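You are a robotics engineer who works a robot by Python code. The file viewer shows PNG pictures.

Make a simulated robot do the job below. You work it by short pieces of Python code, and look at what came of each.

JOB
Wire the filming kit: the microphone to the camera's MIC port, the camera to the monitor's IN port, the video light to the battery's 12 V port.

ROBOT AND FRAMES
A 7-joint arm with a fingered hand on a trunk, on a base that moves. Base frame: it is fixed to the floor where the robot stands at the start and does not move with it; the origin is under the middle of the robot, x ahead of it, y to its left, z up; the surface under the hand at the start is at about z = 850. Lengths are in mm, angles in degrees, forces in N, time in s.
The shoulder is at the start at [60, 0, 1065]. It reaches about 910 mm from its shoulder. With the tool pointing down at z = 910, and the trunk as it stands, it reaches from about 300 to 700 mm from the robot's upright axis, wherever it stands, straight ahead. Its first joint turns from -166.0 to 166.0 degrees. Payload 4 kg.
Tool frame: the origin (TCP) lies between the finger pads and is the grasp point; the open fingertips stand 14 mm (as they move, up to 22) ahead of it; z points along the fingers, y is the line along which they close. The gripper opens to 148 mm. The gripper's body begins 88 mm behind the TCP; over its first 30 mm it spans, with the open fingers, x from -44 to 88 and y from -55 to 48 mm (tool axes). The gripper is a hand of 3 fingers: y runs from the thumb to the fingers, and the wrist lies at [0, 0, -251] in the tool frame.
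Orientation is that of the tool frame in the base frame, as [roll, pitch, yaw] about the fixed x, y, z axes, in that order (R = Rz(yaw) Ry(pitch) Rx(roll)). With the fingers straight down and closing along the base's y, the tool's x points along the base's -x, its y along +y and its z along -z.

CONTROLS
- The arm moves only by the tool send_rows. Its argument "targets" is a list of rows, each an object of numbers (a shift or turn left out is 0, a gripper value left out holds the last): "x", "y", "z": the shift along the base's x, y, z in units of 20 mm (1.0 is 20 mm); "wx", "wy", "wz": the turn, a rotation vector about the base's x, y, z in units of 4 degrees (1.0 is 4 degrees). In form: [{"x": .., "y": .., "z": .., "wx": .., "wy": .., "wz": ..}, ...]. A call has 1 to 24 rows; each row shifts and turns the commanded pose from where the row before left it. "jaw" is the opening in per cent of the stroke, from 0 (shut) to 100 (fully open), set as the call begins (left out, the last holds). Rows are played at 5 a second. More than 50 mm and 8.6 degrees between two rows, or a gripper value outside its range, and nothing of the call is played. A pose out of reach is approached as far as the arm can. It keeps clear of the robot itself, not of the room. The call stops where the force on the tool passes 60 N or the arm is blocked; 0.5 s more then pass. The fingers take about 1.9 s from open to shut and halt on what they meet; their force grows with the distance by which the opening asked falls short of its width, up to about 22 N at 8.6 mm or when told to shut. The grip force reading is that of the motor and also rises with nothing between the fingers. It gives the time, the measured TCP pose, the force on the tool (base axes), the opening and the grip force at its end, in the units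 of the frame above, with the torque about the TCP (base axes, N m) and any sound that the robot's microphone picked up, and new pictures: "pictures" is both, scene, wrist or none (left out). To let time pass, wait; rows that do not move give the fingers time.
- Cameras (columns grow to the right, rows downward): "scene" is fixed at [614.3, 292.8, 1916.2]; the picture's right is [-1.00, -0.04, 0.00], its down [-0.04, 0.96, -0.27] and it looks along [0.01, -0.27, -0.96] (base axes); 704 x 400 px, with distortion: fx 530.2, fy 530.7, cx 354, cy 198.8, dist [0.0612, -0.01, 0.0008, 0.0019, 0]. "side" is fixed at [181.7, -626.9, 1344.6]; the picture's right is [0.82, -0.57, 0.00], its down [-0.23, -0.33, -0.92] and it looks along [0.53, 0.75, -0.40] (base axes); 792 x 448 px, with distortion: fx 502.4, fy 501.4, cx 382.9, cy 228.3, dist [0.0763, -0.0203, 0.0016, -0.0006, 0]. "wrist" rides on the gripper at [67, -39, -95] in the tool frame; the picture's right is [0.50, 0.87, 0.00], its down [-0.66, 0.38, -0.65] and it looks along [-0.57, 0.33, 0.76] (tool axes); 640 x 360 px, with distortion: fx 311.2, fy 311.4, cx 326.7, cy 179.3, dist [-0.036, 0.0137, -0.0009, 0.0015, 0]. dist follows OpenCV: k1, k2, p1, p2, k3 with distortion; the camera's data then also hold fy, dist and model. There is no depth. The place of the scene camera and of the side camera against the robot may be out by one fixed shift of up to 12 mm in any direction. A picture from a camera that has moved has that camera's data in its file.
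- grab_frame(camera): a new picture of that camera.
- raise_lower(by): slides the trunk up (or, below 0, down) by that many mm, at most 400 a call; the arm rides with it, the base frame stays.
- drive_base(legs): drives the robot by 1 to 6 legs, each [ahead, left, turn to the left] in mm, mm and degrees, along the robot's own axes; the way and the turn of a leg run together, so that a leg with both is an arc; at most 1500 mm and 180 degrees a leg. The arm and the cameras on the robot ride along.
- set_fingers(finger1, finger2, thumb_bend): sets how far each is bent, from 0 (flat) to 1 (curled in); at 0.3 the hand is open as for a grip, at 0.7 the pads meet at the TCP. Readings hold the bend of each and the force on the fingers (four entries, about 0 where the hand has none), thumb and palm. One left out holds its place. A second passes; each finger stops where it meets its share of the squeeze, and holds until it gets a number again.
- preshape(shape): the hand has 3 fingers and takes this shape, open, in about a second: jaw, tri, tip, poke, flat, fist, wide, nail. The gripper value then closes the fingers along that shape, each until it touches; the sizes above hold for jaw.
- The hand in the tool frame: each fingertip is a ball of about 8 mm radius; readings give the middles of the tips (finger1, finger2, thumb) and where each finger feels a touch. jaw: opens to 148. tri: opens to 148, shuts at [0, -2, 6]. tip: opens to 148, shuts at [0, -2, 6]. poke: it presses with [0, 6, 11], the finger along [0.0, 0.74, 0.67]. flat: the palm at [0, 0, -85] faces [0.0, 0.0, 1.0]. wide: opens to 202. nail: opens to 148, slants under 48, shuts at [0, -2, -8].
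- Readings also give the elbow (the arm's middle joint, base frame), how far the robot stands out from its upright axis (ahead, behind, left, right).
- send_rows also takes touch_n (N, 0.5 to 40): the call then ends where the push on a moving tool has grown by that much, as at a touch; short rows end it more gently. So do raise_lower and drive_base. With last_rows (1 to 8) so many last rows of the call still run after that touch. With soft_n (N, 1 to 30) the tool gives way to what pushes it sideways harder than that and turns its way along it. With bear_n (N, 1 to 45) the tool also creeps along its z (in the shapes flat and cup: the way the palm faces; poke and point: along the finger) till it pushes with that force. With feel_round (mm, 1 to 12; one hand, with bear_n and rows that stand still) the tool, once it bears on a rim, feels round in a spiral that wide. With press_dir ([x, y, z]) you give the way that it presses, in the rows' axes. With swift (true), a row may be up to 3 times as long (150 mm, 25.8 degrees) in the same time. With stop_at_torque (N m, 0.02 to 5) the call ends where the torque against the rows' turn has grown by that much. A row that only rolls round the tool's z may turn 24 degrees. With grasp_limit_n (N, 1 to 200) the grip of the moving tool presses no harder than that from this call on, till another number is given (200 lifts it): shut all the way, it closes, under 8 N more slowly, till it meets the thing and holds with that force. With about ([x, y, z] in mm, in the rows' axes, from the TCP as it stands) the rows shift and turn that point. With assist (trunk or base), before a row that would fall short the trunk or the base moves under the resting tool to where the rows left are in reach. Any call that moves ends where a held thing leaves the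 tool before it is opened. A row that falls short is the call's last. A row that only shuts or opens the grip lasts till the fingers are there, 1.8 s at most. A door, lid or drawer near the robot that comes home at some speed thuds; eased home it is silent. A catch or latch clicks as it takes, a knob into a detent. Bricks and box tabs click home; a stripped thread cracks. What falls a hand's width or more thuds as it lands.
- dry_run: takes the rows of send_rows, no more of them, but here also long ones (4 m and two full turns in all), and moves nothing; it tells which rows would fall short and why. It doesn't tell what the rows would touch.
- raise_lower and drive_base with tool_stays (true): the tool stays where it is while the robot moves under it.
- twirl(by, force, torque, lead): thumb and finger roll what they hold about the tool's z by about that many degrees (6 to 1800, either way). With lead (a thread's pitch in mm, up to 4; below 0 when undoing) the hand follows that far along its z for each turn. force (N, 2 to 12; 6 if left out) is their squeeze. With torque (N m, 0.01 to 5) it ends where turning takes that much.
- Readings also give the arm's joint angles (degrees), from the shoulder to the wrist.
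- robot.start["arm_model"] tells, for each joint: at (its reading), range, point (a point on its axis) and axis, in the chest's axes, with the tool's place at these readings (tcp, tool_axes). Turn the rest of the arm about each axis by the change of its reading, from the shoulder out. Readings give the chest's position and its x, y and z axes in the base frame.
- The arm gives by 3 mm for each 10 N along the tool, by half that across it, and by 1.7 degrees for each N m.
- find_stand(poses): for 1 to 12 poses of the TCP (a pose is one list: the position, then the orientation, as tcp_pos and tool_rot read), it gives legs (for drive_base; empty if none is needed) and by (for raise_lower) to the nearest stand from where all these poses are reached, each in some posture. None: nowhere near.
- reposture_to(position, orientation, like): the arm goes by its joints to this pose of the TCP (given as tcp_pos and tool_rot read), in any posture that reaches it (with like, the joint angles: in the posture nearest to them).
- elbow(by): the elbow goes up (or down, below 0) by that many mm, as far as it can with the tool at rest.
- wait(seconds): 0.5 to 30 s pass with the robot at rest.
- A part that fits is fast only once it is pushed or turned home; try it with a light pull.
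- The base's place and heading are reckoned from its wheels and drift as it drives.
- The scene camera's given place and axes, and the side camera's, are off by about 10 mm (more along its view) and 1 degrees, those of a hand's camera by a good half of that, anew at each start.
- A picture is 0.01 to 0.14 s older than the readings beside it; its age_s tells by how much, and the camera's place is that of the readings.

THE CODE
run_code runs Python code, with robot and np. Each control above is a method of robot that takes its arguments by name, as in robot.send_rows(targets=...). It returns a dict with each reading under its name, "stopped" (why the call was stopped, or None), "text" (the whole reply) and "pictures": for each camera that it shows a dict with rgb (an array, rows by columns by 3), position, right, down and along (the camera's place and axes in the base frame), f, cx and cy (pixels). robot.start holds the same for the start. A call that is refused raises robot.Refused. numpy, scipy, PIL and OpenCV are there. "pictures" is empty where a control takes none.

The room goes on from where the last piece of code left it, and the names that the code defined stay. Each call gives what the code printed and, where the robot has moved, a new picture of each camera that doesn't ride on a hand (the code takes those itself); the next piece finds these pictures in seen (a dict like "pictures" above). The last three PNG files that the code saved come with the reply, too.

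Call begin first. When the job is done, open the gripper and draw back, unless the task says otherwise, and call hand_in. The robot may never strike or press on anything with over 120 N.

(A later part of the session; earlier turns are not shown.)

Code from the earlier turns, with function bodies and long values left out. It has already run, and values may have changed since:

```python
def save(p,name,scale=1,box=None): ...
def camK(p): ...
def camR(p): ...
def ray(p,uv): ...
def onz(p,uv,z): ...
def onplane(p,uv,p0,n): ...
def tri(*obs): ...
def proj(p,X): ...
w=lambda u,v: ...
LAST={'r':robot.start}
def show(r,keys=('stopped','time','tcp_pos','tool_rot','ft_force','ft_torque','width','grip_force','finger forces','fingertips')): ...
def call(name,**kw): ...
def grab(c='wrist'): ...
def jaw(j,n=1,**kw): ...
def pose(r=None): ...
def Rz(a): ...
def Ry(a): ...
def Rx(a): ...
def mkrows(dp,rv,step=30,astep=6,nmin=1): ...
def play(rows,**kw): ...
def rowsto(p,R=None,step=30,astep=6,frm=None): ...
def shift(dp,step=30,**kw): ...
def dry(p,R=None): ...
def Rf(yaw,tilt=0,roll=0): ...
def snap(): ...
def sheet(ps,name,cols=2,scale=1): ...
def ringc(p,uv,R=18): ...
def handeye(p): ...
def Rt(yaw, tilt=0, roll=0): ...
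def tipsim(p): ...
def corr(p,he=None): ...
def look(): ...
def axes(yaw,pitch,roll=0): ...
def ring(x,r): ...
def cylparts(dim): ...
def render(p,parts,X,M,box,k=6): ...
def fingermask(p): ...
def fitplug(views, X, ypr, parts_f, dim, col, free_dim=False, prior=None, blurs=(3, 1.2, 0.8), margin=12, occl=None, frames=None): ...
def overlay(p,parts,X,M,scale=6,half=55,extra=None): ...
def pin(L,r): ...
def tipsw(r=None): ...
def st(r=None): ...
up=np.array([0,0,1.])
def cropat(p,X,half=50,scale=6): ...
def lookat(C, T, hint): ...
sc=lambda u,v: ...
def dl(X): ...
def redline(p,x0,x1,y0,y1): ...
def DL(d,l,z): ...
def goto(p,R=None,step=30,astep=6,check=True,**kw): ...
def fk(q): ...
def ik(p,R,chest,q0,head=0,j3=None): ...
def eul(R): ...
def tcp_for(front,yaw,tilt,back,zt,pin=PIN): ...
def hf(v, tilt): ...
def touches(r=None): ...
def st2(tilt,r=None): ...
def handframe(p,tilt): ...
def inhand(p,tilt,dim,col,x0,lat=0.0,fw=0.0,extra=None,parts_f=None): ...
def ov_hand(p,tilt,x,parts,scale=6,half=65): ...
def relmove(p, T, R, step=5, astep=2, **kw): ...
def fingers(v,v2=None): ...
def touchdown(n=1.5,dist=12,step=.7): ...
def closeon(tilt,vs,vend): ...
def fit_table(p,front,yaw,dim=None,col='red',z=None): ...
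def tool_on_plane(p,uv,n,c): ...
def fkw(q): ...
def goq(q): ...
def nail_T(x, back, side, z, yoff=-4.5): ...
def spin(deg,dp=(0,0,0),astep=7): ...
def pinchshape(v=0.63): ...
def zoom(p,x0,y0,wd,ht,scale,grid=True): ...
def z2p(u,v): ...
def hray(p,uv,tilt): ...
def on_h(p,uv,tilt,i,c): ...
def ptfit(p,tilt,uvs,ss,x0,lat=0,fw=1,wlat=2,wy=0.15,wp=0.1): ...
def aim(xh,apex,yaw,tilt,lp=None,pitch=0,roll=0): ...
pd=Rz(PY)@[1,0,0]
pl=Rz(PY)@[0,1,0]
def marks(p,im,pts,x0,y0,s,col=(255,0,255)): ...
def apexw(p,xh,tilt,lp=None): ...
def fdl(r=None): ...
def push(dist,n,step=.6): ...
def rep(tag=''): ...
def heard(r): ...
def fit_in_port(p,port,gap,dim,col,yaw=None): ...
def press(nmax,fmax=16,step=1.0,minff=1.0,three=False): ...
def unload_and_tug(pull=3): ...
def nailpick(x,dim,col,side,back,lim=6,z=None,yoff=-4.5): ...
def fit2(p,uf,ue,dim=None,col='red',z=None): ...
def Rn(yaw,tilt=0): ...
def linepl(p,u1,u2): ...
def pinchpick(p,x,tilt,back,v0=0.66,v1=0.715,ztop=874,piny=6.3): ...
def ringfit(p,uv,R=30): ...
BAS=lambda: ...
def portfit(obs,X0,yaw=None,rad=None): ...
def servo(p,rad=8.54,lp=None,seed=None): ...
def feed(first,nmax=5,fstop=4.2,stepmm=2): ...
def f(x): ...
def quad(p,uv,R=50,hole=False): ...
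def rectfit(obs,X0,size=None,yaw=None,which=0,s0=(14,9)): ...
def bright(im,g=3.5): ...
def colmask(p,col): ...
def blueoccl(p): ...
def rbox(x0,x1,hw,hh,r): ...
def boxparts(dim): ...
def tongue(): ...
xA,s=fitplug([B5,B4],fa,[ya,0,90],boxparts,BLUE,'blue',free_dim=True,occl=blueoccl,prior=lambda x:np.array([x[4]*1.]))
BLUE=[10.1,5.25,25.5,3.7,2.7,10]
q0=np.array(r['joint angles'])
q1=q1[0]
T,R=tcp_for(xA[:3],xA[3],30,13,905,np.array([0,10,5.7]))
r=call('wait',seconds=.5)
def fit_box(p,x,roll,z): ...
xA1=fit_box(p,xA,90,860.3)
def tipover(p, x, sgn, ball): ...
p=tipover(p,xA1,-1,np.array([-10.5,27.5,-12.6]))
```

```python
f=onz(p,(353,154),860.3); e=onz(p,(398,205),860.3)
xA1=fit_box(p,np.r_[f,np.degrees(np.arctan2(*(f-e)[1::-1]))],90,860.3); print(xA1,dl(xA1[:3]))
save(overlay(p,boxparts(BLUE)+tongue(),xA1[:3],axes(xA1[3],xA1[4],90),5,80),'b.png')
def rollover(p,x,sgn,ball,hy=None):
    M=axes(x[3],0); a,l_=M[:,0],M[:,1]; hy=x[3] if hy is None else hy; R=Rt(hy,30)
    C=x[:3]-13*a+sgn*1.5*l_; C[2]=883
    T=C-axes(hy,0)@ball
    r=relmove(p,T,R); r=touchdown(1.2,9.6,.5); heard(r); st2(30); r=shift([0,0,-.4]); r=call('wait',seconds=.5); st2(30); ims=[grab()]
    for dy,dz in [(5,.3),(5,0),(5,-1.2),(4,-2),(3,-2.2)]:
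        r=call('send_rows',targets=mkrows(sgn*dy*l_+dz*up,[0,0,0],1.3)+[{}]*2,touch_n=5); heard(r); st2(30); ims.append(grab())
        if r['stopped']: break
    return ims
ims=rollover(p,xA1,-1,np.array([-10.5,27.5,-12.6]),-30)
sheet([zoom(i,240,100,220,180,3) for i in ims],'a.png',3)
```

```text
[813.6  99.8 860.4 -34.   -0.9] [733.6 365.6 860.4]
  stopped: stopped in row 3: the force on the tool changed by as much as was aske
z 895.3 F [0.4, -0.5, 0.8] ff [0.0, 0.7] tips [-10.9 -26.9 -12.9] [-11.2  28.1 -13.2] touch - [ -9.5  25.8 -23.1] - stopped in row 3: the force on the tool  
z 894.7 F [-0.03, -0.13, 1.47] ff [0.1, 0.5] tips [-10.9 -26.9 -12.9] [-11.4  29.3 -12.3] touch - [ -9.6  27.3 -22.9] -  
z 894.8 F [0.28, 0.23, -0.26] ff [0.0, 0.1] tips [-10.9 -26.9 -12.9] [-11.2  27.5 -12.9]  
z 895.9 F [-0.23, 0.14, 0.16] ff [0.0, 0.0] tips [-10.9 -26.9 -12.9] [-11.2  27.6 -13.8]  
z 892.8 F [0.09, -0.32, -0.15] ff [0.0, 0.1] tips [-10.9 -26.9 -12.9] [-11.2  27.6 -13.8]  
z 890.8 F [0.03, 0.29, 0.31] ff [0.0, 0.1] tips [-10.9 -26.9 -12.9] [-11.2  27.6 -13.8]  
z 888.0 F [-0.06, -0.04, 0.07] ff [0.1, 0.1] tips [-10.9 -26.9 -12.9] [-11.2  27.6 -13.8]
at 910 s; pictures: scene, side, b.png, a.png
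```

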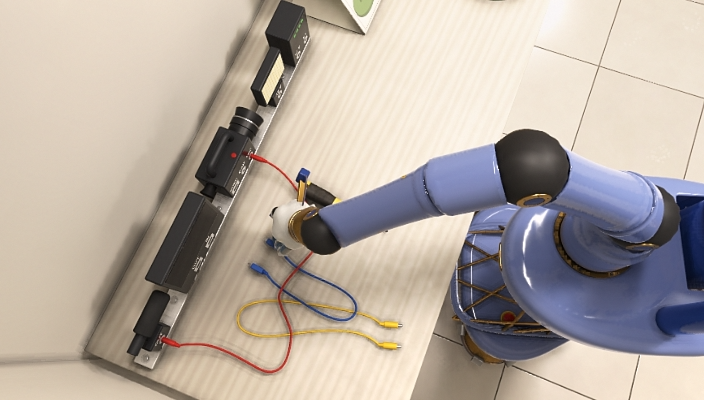

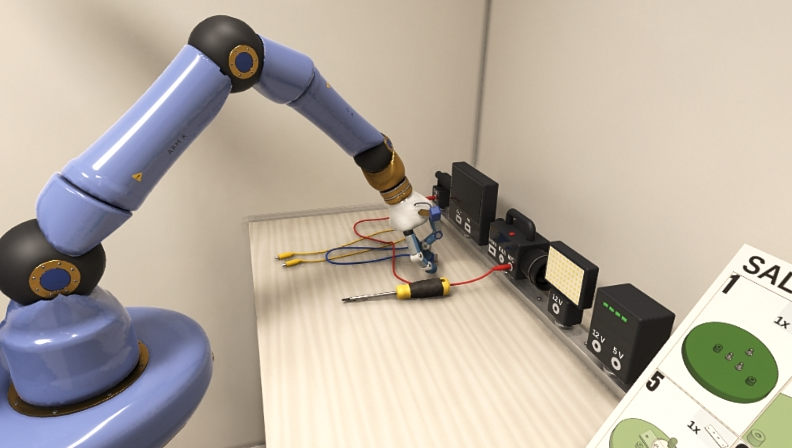

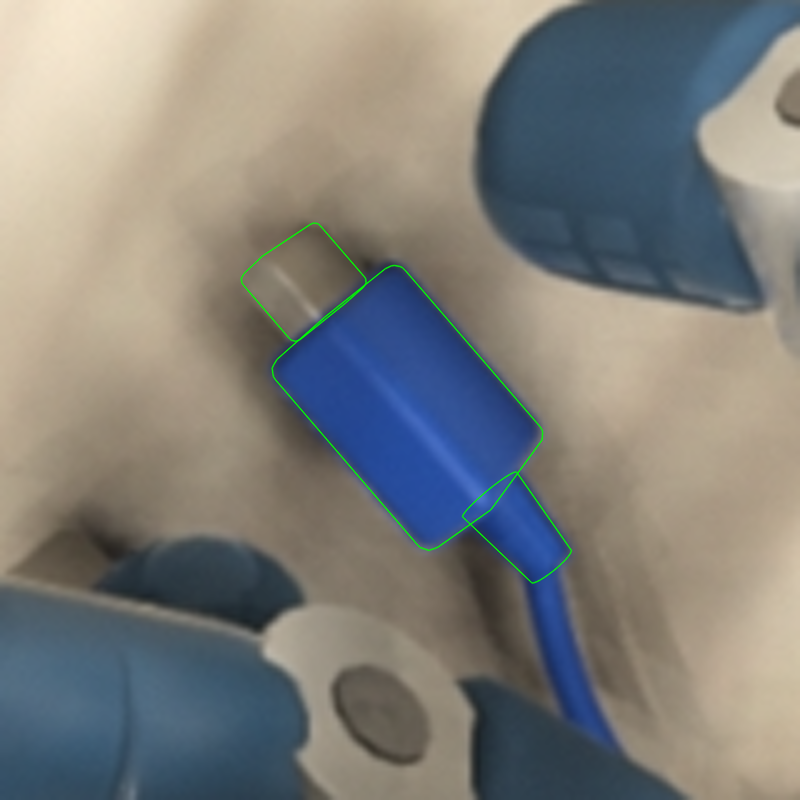

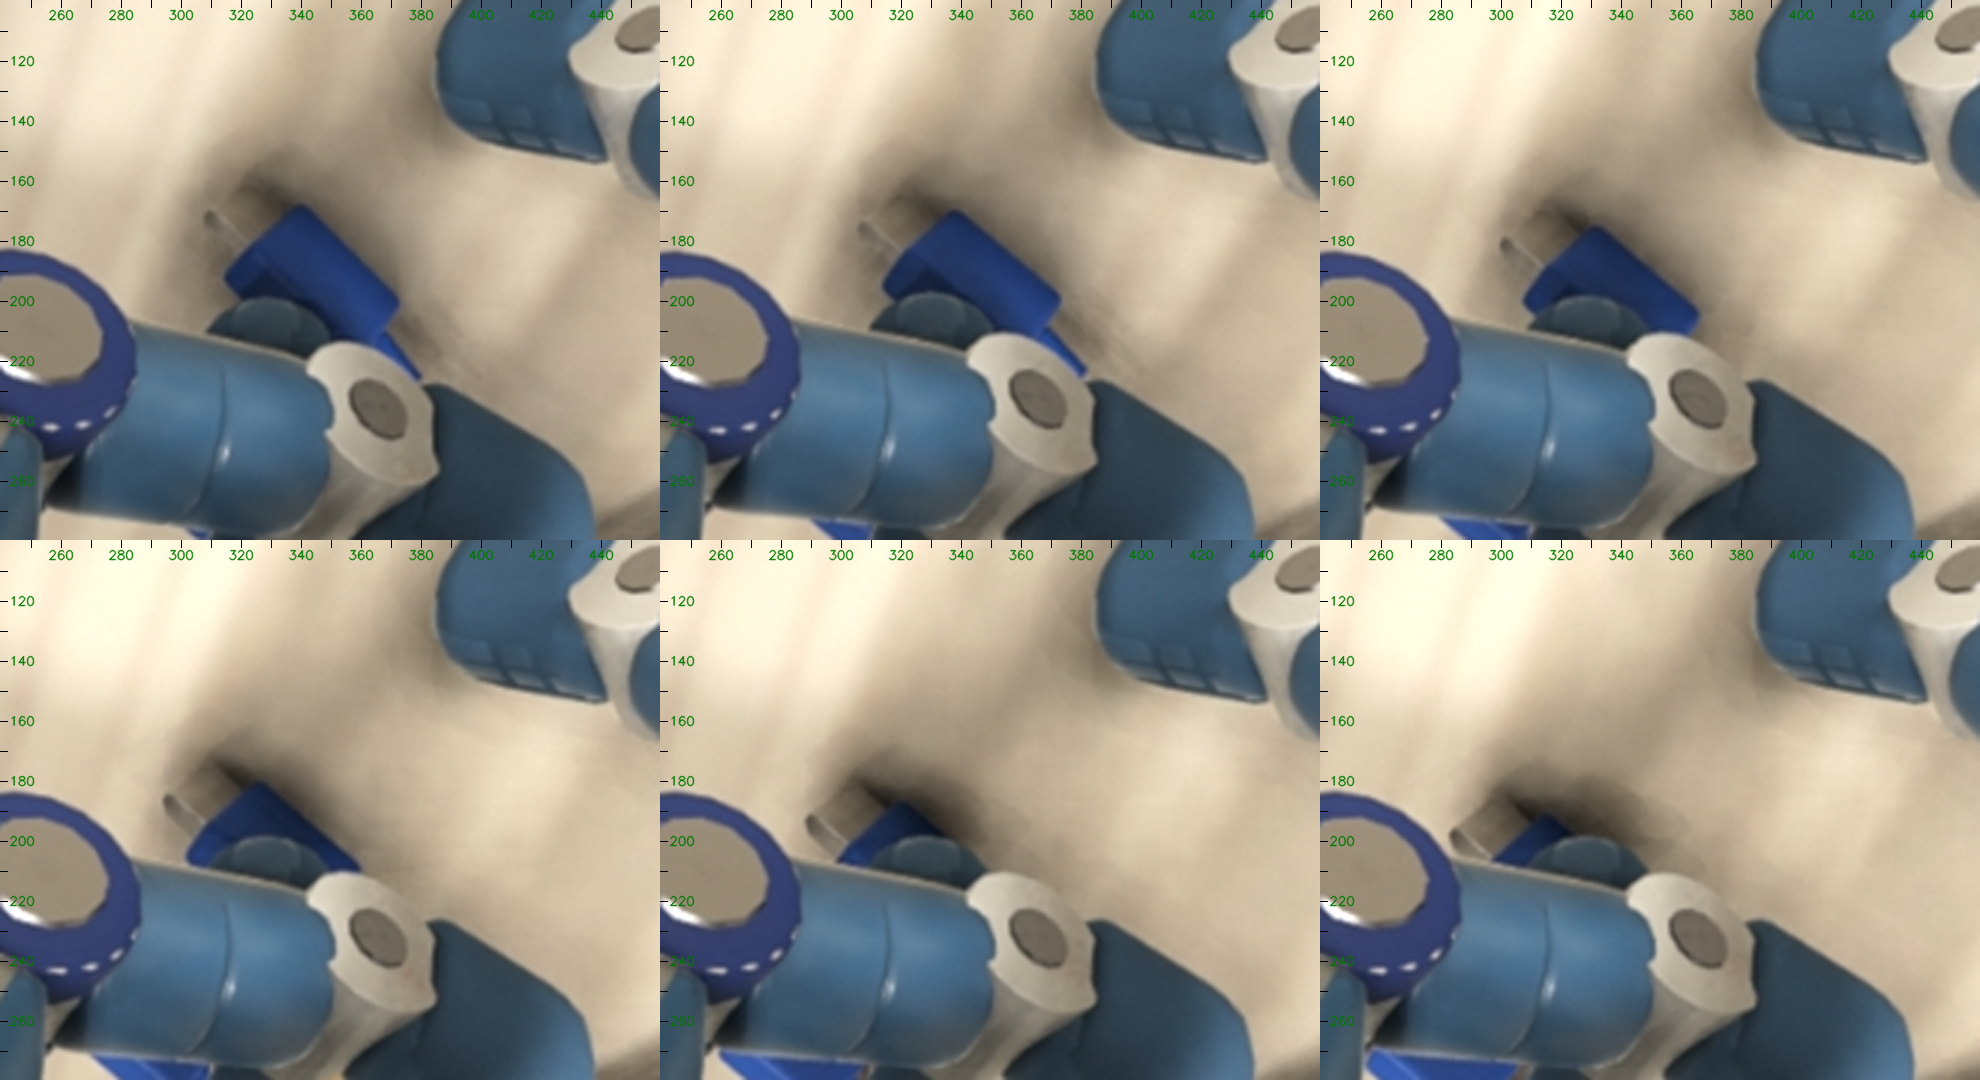

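```python
r=touchdown(1.5,9.6,.5); heard(r); st2(30); r=call('wait',seconds=2); st2(30); ims=[grab()]
r=shift([0,0,6],step=1); r=call('wait',seconds=1); ims.append(grab())
r=shift(22*up+22*pl,step=4); r=call('wait',seconds=1); p=look(); ims.append(p)
sheet([zoom(i,240,100,220,180,3) for i in ims],'a.png',3)
```

```text
stopped: stopped in row 12: the force on the tool changed by as much as was ask
z 882.7 F [-2.1, 0.2, -0.6] ff [0.0, 0.2] tips [-10.9 -26.9 -12.9] [-11.6  28.8 -13.9] stopped in row 12: the force on the tool 
z 882.6 F [-0.16, -0.11, 0.12] ff [0.1, 0.0] tips [-10.9 -26.9 -12.9] [-10.7  28.2 -12.9]
at 920 s; pictures: scene, side, a.png
```

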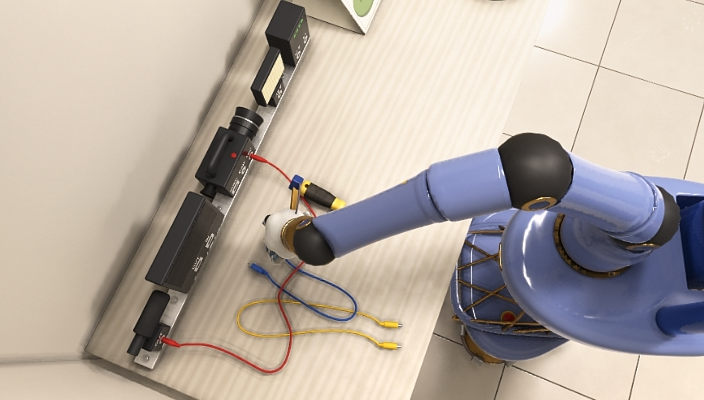

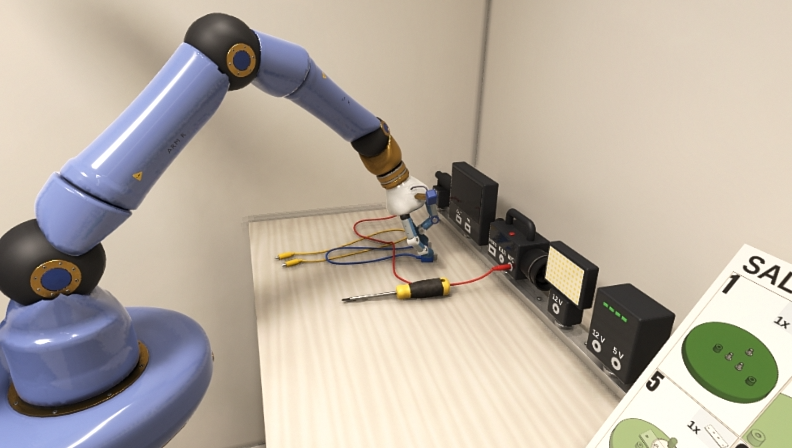

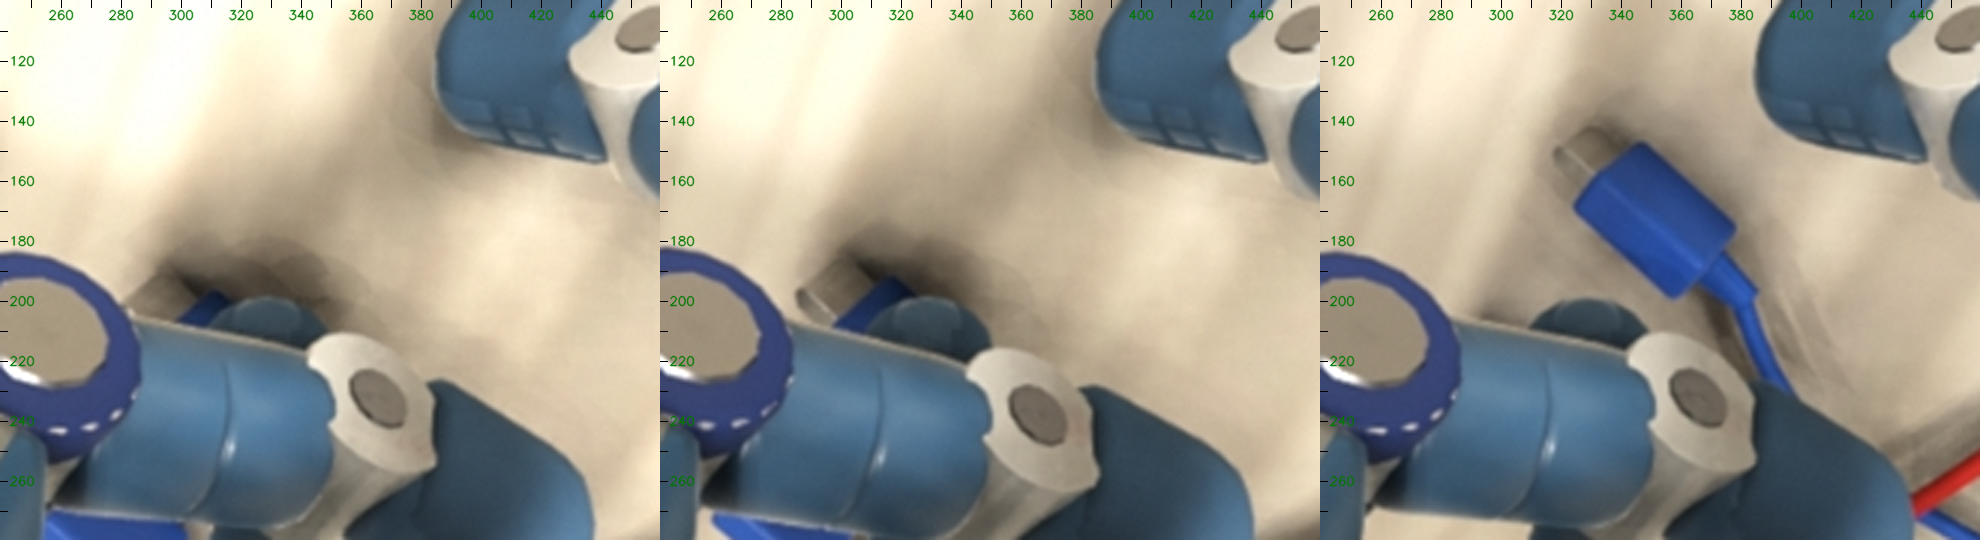

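```python
f=onz(p,(336,157),860.3); e=onz(p,(382,202),860.3)
xA1=fit_box(p,np.r_[f,np.degrees(np.arctan2(*(f-e)[1::-1]))],90,860.3); print(xA1,dl(xA1[:3]))
def rollover(p,x,sgn,ball,hy=None,n=4):
    M=axes(x[3],0); a,l_=M[:,0],M[:,1]; hy=x[3] if hy is None else hy; R=Rt(hy,30)
    C=x[:3]-13*a+sgn*2.5*l_; C[2]=886
    T=C-axes(hy,0)@ball
    r=relmove(p,T,R); r=touchdown(1.5,9.6,.5); heard(r); st2(30)
    r=call('send_rows',targets=[{}]*4,bear_n=2.5,press_dir=[0,0,-1]); st2(30); ims=[grab()]
    for i in range(n):
        r=call('send_rows',targets=mkrows(sgn*4.5*l_,[0,0,0],.6),bear_n=2.5,press_dir=[0,0,-1]); heard(r); st2(30); ims.append(grab())
        if r['stopped'] or r['tcp_pos'][2]<886: break
    return ims
ims=rollover(p,xA1,-1,np.array([-10.5,27.5,-12.6]))
sheet([zoom(i,240,100,220,180,3) for i in ims],'a.png',3)
```

```text
[811.9  97.8 860.3 -31.6  -0.3] [732.7 363.2 860.3]
  stopped: stopped in row 15: the force on the tool changed by as much as was ask
z 893.0 F [-1.3, -1.7, 2.5] ff [0.0, 2.6] tips [-10.9 -26.9 -12.9] [-11.8  28.  -14.2] touch - [-13.   26.3 -22.5] - stopped in row 15: the force on the tool 
z 891.6 F [-0.16, -0.26, 0.86] ff [0.0, 0.5] tips [-10.9 -26.9 -12.9] [-11.7  26.8 -13.1] touch - [-14.8  28.9 -20.4] -  
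z 888.9 F [-0.3, 0.1, 0.0] ff [0.0, 0.1] tips [-10.9 -26.9 -12.9] [-10.9  28.5 -13. ]  
z 883.4 F [0.3, -0.4, 0.4] ff [0.0, 0.0] tips [-10.9 -26.9 -12.9] [-10.9  28.5 -13. ]
at 931 s; pictures: scene, side, a.png
```

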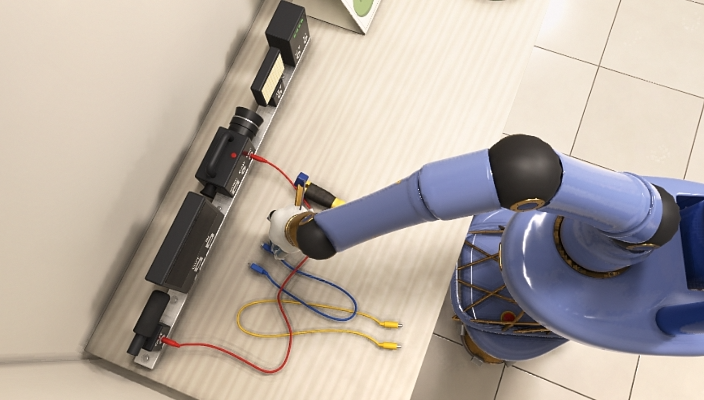

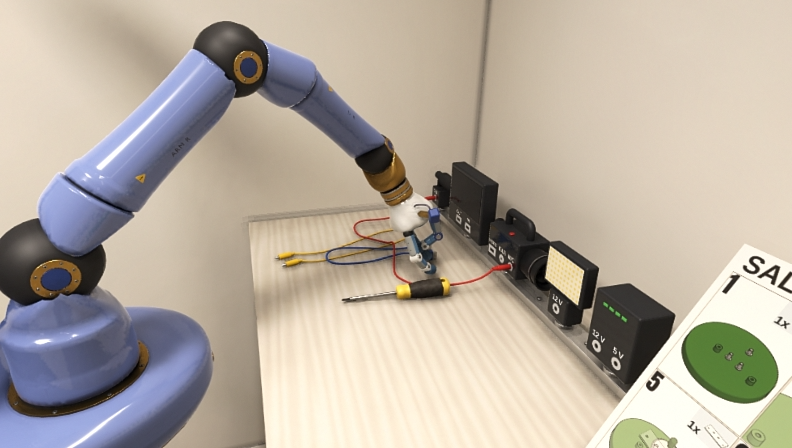

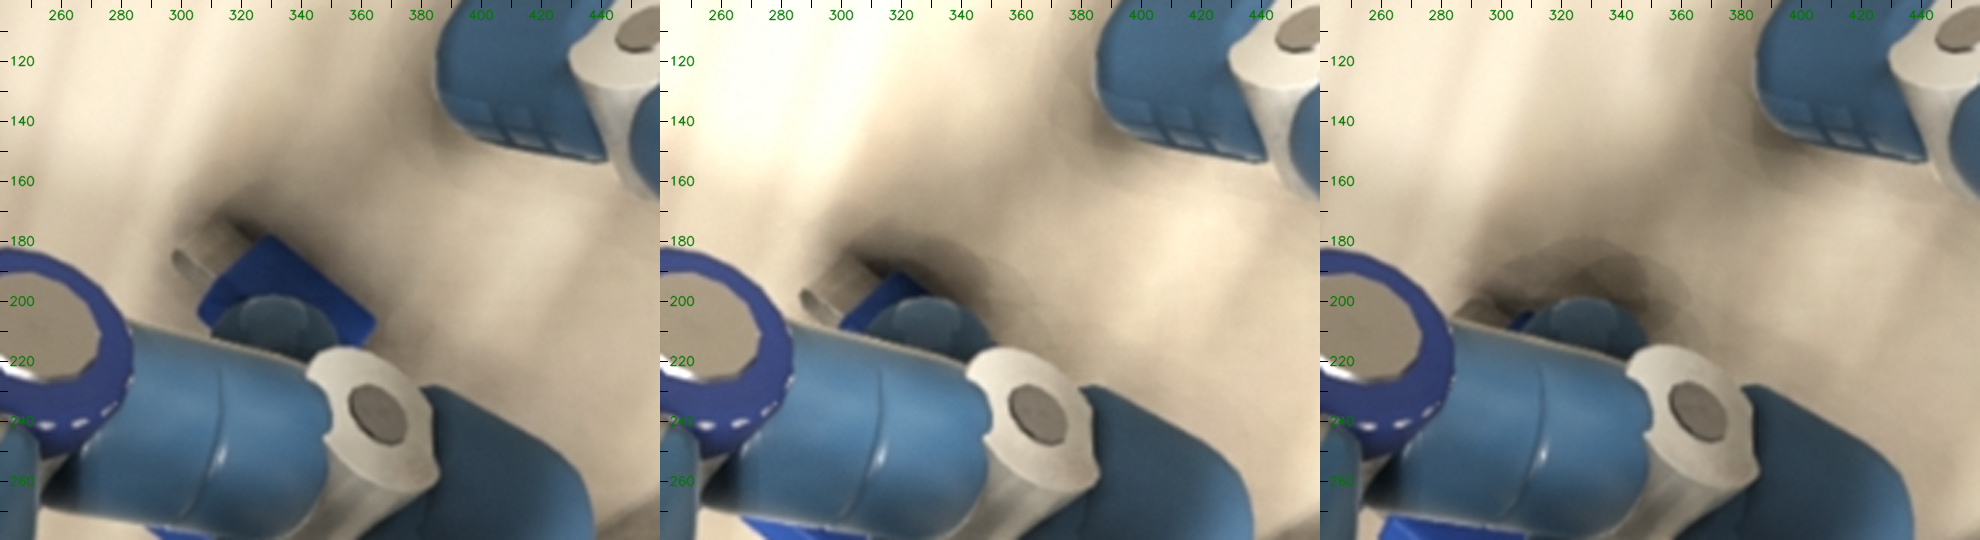

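```python
r=shift(28*up,step=4); r=shift(18*pl,step=4); r=call('wait',seconds=1); p=look(); save(zoom(p,240,80,220,180,5),'a.png')
```

```text
at 935 s; pictures: scene, side, a.png
```

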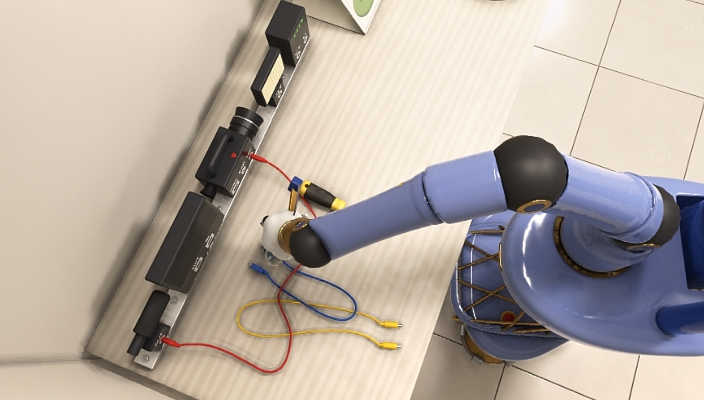

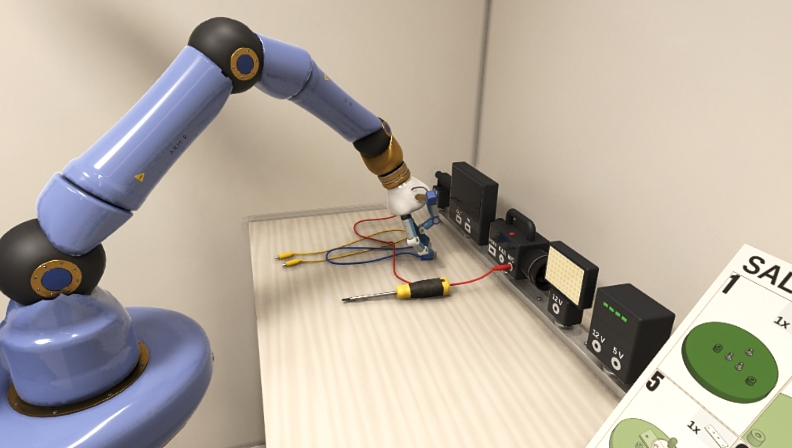

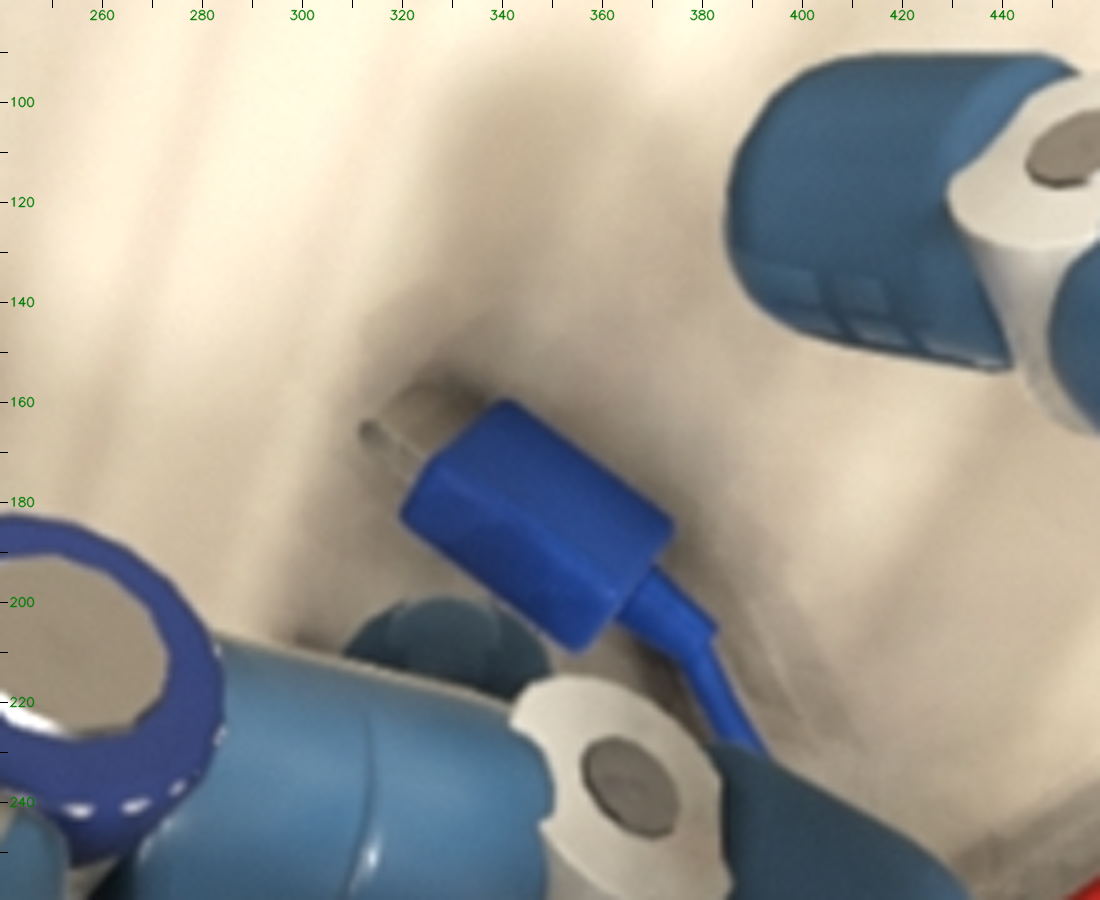

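```python
def fit_box2(p,uf,ue,roll,z):
    f=onz(p,uf,z); e=onz(p,ue,z)
    x=fit_box(p,np.r_[f,np.degrees(np.arctan2(*(f-e)[1::-1]))],roll,z); print('plug',x,dl(x[:3])); return x
xA1=fit_box2(p,(330,171),(380,209),90,860.3)
ims=rollover(p,xA1,-1,np.array([-10.5,23.5,-12.6]),n=5)
sheet([zoom(i,240,100,220,180,3) for i in ims],'a.png',3)
```

```text
plug [818.9 106.8 860.4 -27.1  -0.4] [736.3 374.1 860.4]
  stopped: stopped in row 13: the force on the tool changed by as much as was ask
z 894.6 F [0.4, -0.3, 3.0] ff [0.1, 2.6] tips [-10.9 -26.9 -12.9] [-11.4  26.7 -13.2] touch - [ -9.   25.4 -23.2] - stopped in row 13: the force on the tool 
z 894.6 F [-0.09, 0.03, 2.43] ff [0.0, 1.1] tips [-10.9 -26.9 -12.9] [-12.1  28.2 -13. ] touch - [-10.8  25.8 -22.7] -  
z 893.4 F [-0.8, -0.3, 4.6] ff [0.1, 4.0] tips [-10.9 -26.9 -12.9] [-10.5  26.  -14.2] touch - [-12.3  26.6 -22.2] -  
z 887.7 F [-0.2, -1.4, -0.1] ff [0.0, 0.3] tips [-10.9 -26.9 -12.9] [-10.8  27.1 -13.7] touch - [-16.2  36.2 -15.7] -  
z 882.5 F [-0.8, 0.1, -0.7] ff [0.0, 0.0] tips [-10.9 -26.9 -12.9] [-11.7  26.8 -12.6]
at 946 s; pictures: scene, side, a.png
```

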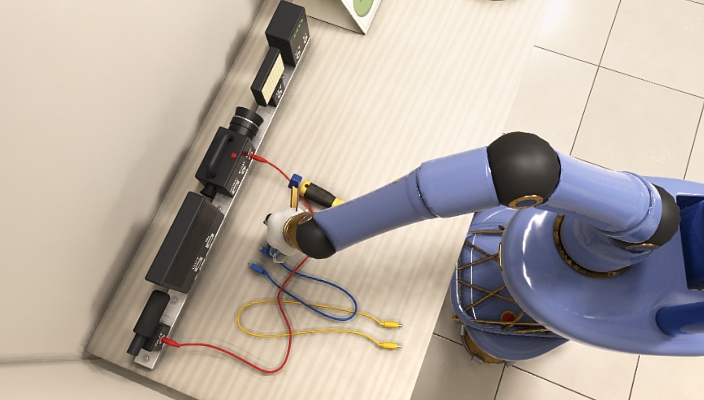

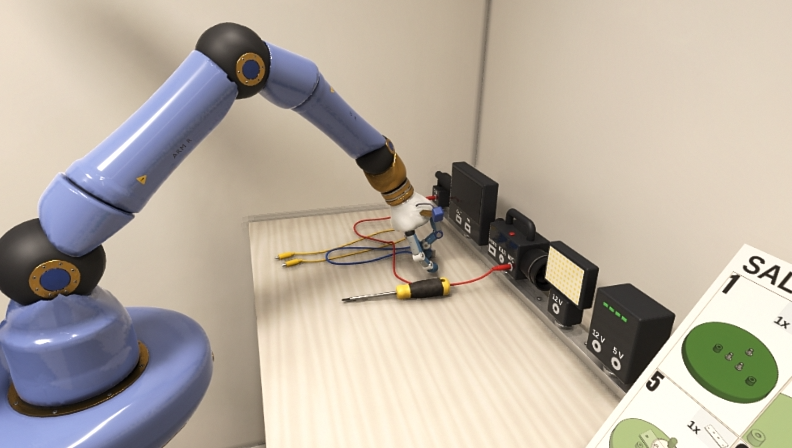

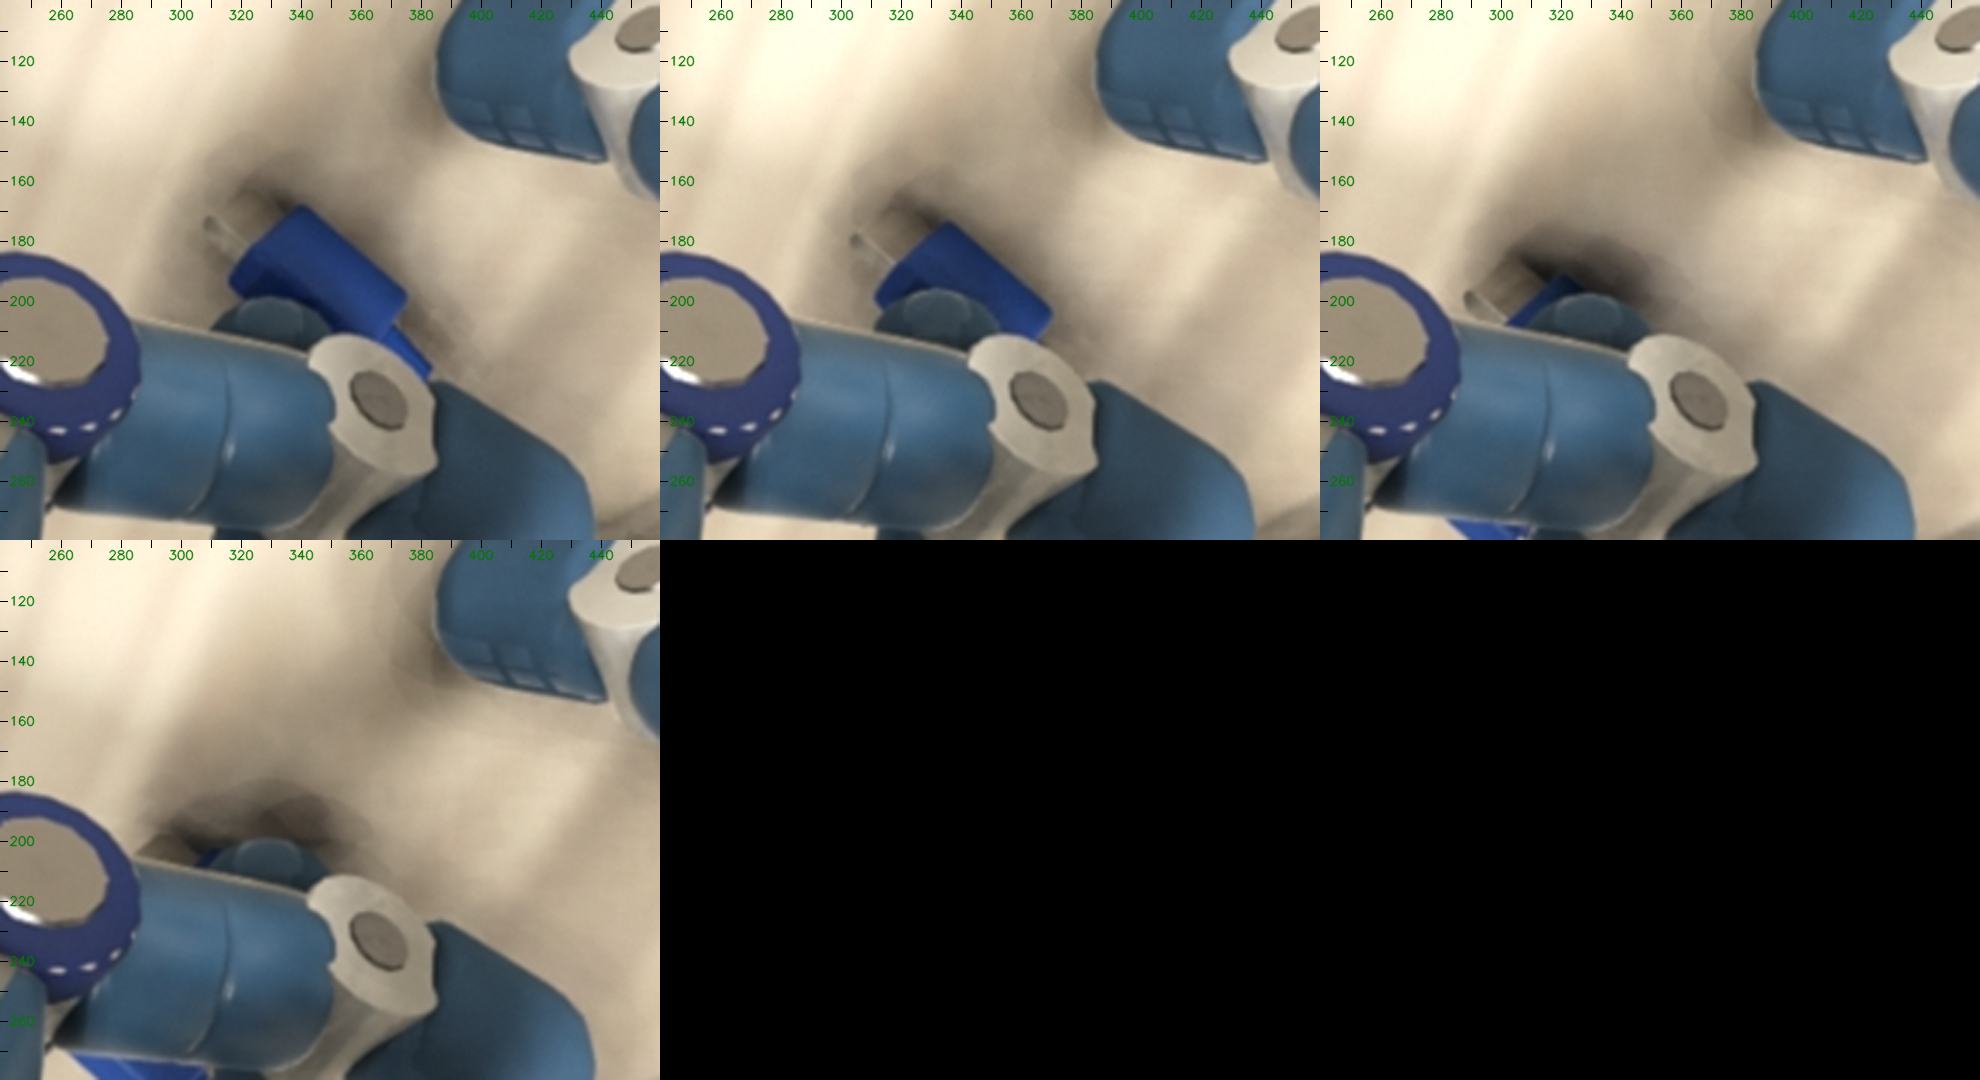

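```python
r=shift(40*up,step=5); r=goto(DL(700,365,975),Rt(-27,55),step=15,astep=4)
r=call('preshape',shape='poke'); r=call('wait',seconds=2.5); print(r['fingertips'],r['bend'],r['joint angles'])
print([hf(t,55) for t in r['fingertips']])
r=goto(DL(715,365,915),Rt(-27,55),step=10); r=call('wait',seconds=.5); p=look(); save(p,'a.png',2)
```

```text
[[16.1, 10.3, -32.2], [-17.4, 9.3, -33.1], [0.2, 0.4, 6.1]] [0.78, 0.78, 0.9] [-27.0, 31.3, -11.5, 104.4, -86.4, 30.9, -59.9]
[array([-32.3, -16.1,  10. ]), array([-32.4,  17.4,  11.4]), array([ 4.8, -0.2, -3.8])]
at 957 s; pictures: scene, side, a.png
```

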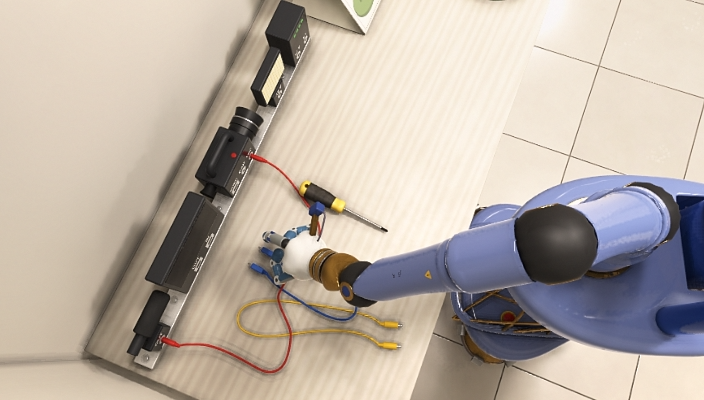

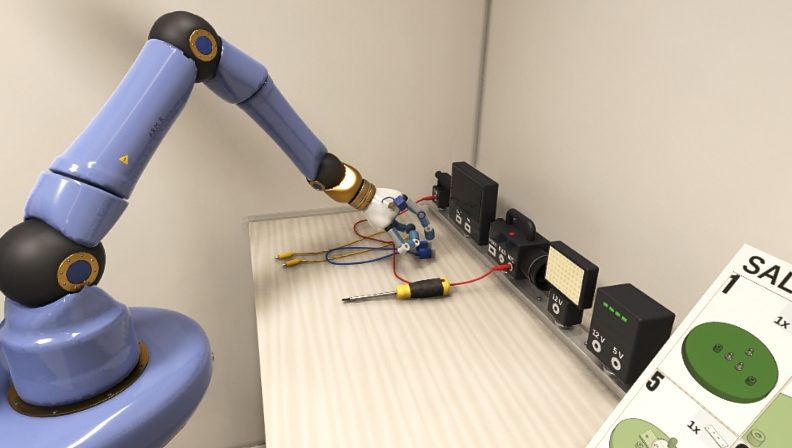

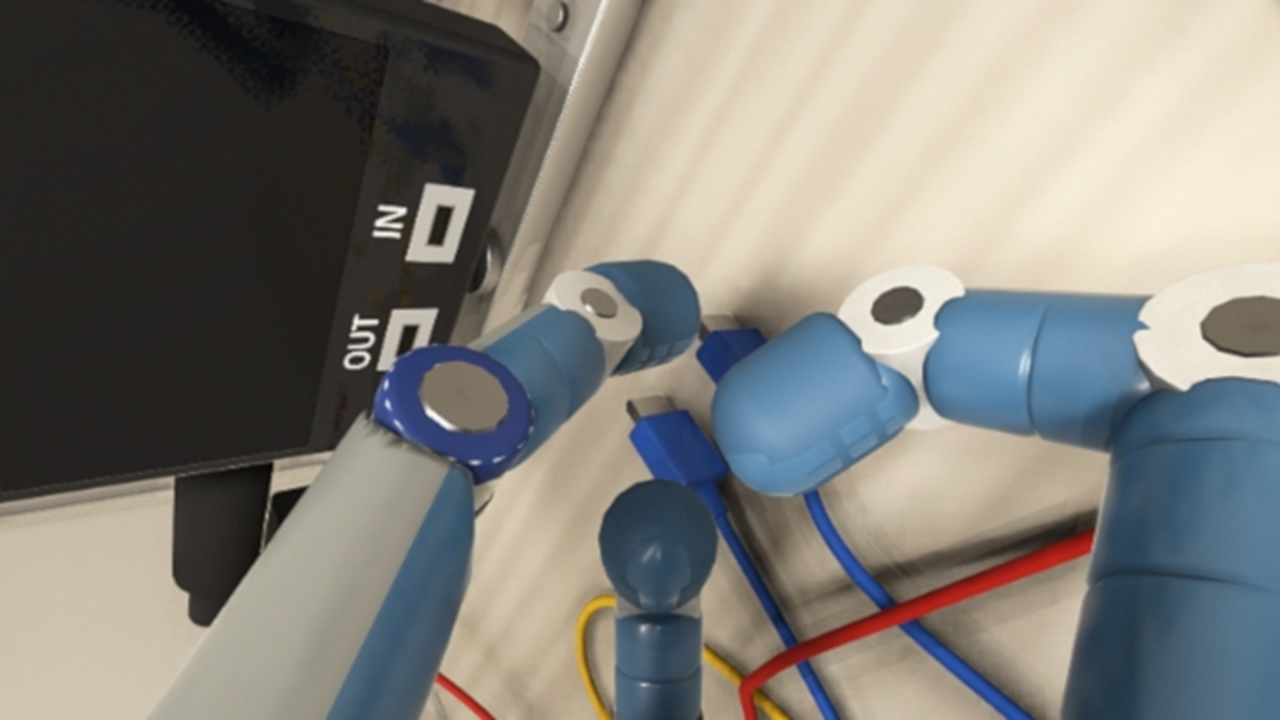

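```python
r=shift(-22*pd+25*pl,step=8); r=call('wait',seconds=.5); p=look(); save(zoom(p,260,40,220,180,5),'a.png')
```

```text
at 958 s; pictures: scene, side, a.png
```

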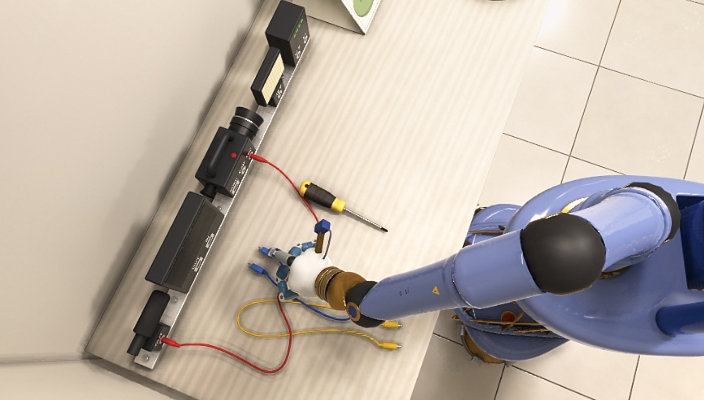

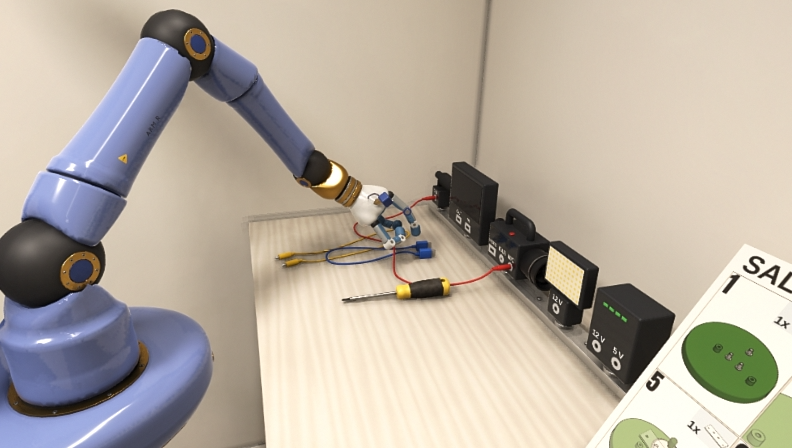

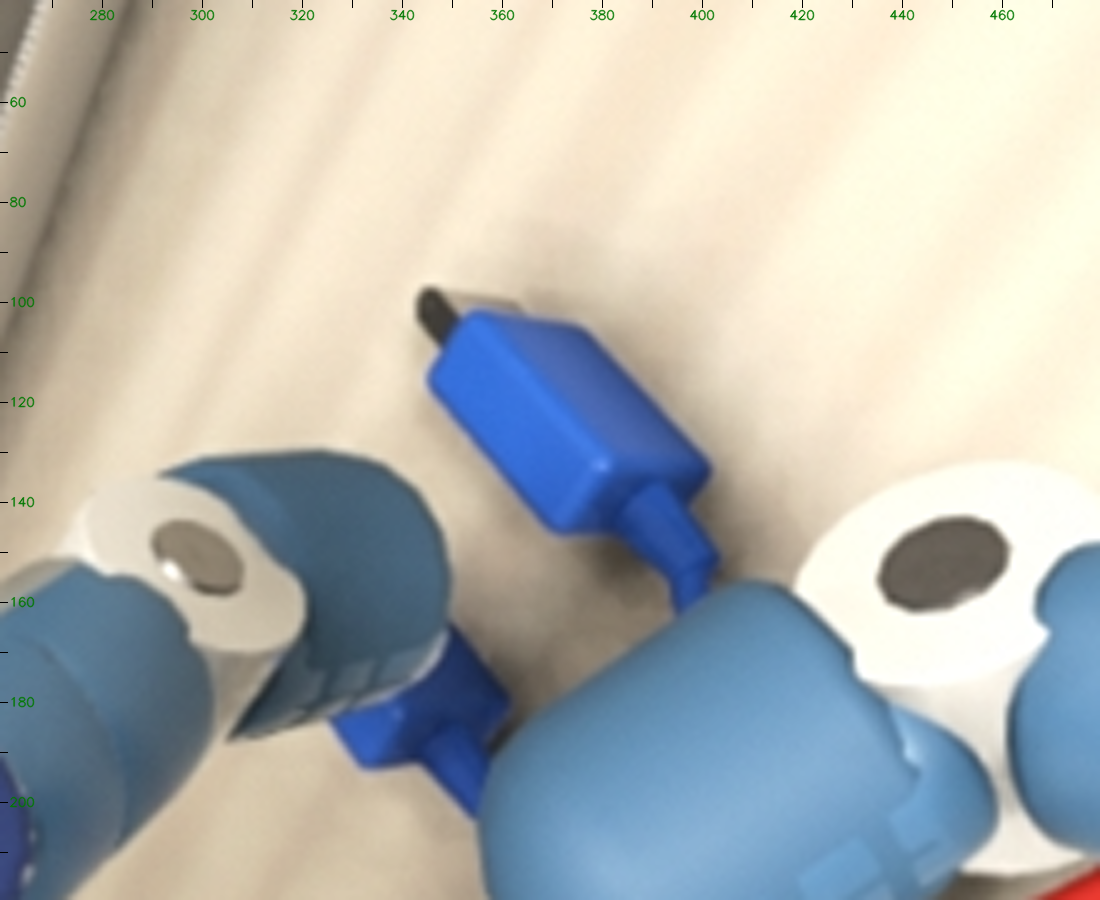

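```python
xA1=fit_box2(p,(360,110),(399,153),90,860.3)
def thumbroll(p,x,sgn,n=5,tilt=55,hy=None,off=0.5):
    M=axes(x[3],0); a,l_=M[:,0],M[:,1]; hy=x[3] if hy is None else hy; R=Rt(hy,tilt)
    C=x[:3]-13*a+sgn*off*l_; C[2]=885
    T=C-R@[0,0.4,6.1]
    r=relmove(p,T+[0,0,8],R); r=shift([0,0,-8],step=2,touch_n=2); r=touchdown(1.5,9.6,.5); heard(r)
    def pr(): 
        r=LAST['r']; print('z',r['tcp_pos'][2],'F',fdl(),'ff',r['finger forces'],'touch',[hf(t,tilt) if t is not None and len(t)==3 else None for t in r.get('touch',[])])
    r=call('send_rows',targets=[{}]*4,bear_n=2.5,press_dir=[0,0,-1]); pr(); ims=[grab()]
    for i in range(n):
        r=call('send_rows',targets=mkrows(sgn*4.5*l_,[0,0,0],.8),bear_n=2.5,press_dir=[0,0,-1]); heard(r); pr(); ims.append(grab())
        if r['stopped'] or r['tcp_pos'][2]<875: break
    return ims
ims=thumbroll(p,xA1,-1)
sheet([zoom(i,240,80,220,180,3) for i in ims],'a.png',3)
```

```text
plug [820.8 113.7 860.3 -24.8  -0. ] [735.8 381.1 860.3]
  stopped: stopped in row 18: the force on the tool changed by as much as was ask
z 880.9 F [ 0.4 -0.4  2. ] ff [0.0, 0.0, 0.1, 0.0, 3.1, 0.1] touch [None, None, array([ 5.2,  0.5, -9.8])]
z 880.9 F [-0.2  0.8  4.4] ff [0.0, 0.0, 0.0, 0.1, 4.4, 0.1] touch [None, None, array([ 9.7,  2.5, -9.6])]
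z 880.6 F [-0.6  0.5  2.7] ff [0.1, 0.0, 0.1, 0.1, 2.6, 0.0] touch [None, None, array([  8.2,   3.7, -10. ])]
z 880.1 F [-0.1  0.6  0.7] ff [0.0, 0.1, 0.1, 0.0, 0.0, 0.0] touch []
z 875.1 F [ 0.3 -0.1  0.1] ff [0.1, 0.0, 0.0, 0.0, 0.0, 0.0] touch []
z 869.9 F [ 0.2 -0.   1. ] ff [0.0, 0.0, 0.1, 0.0, 0.0, 0.0] touch []
at 974 s; pictures: scene, side, a.png
```

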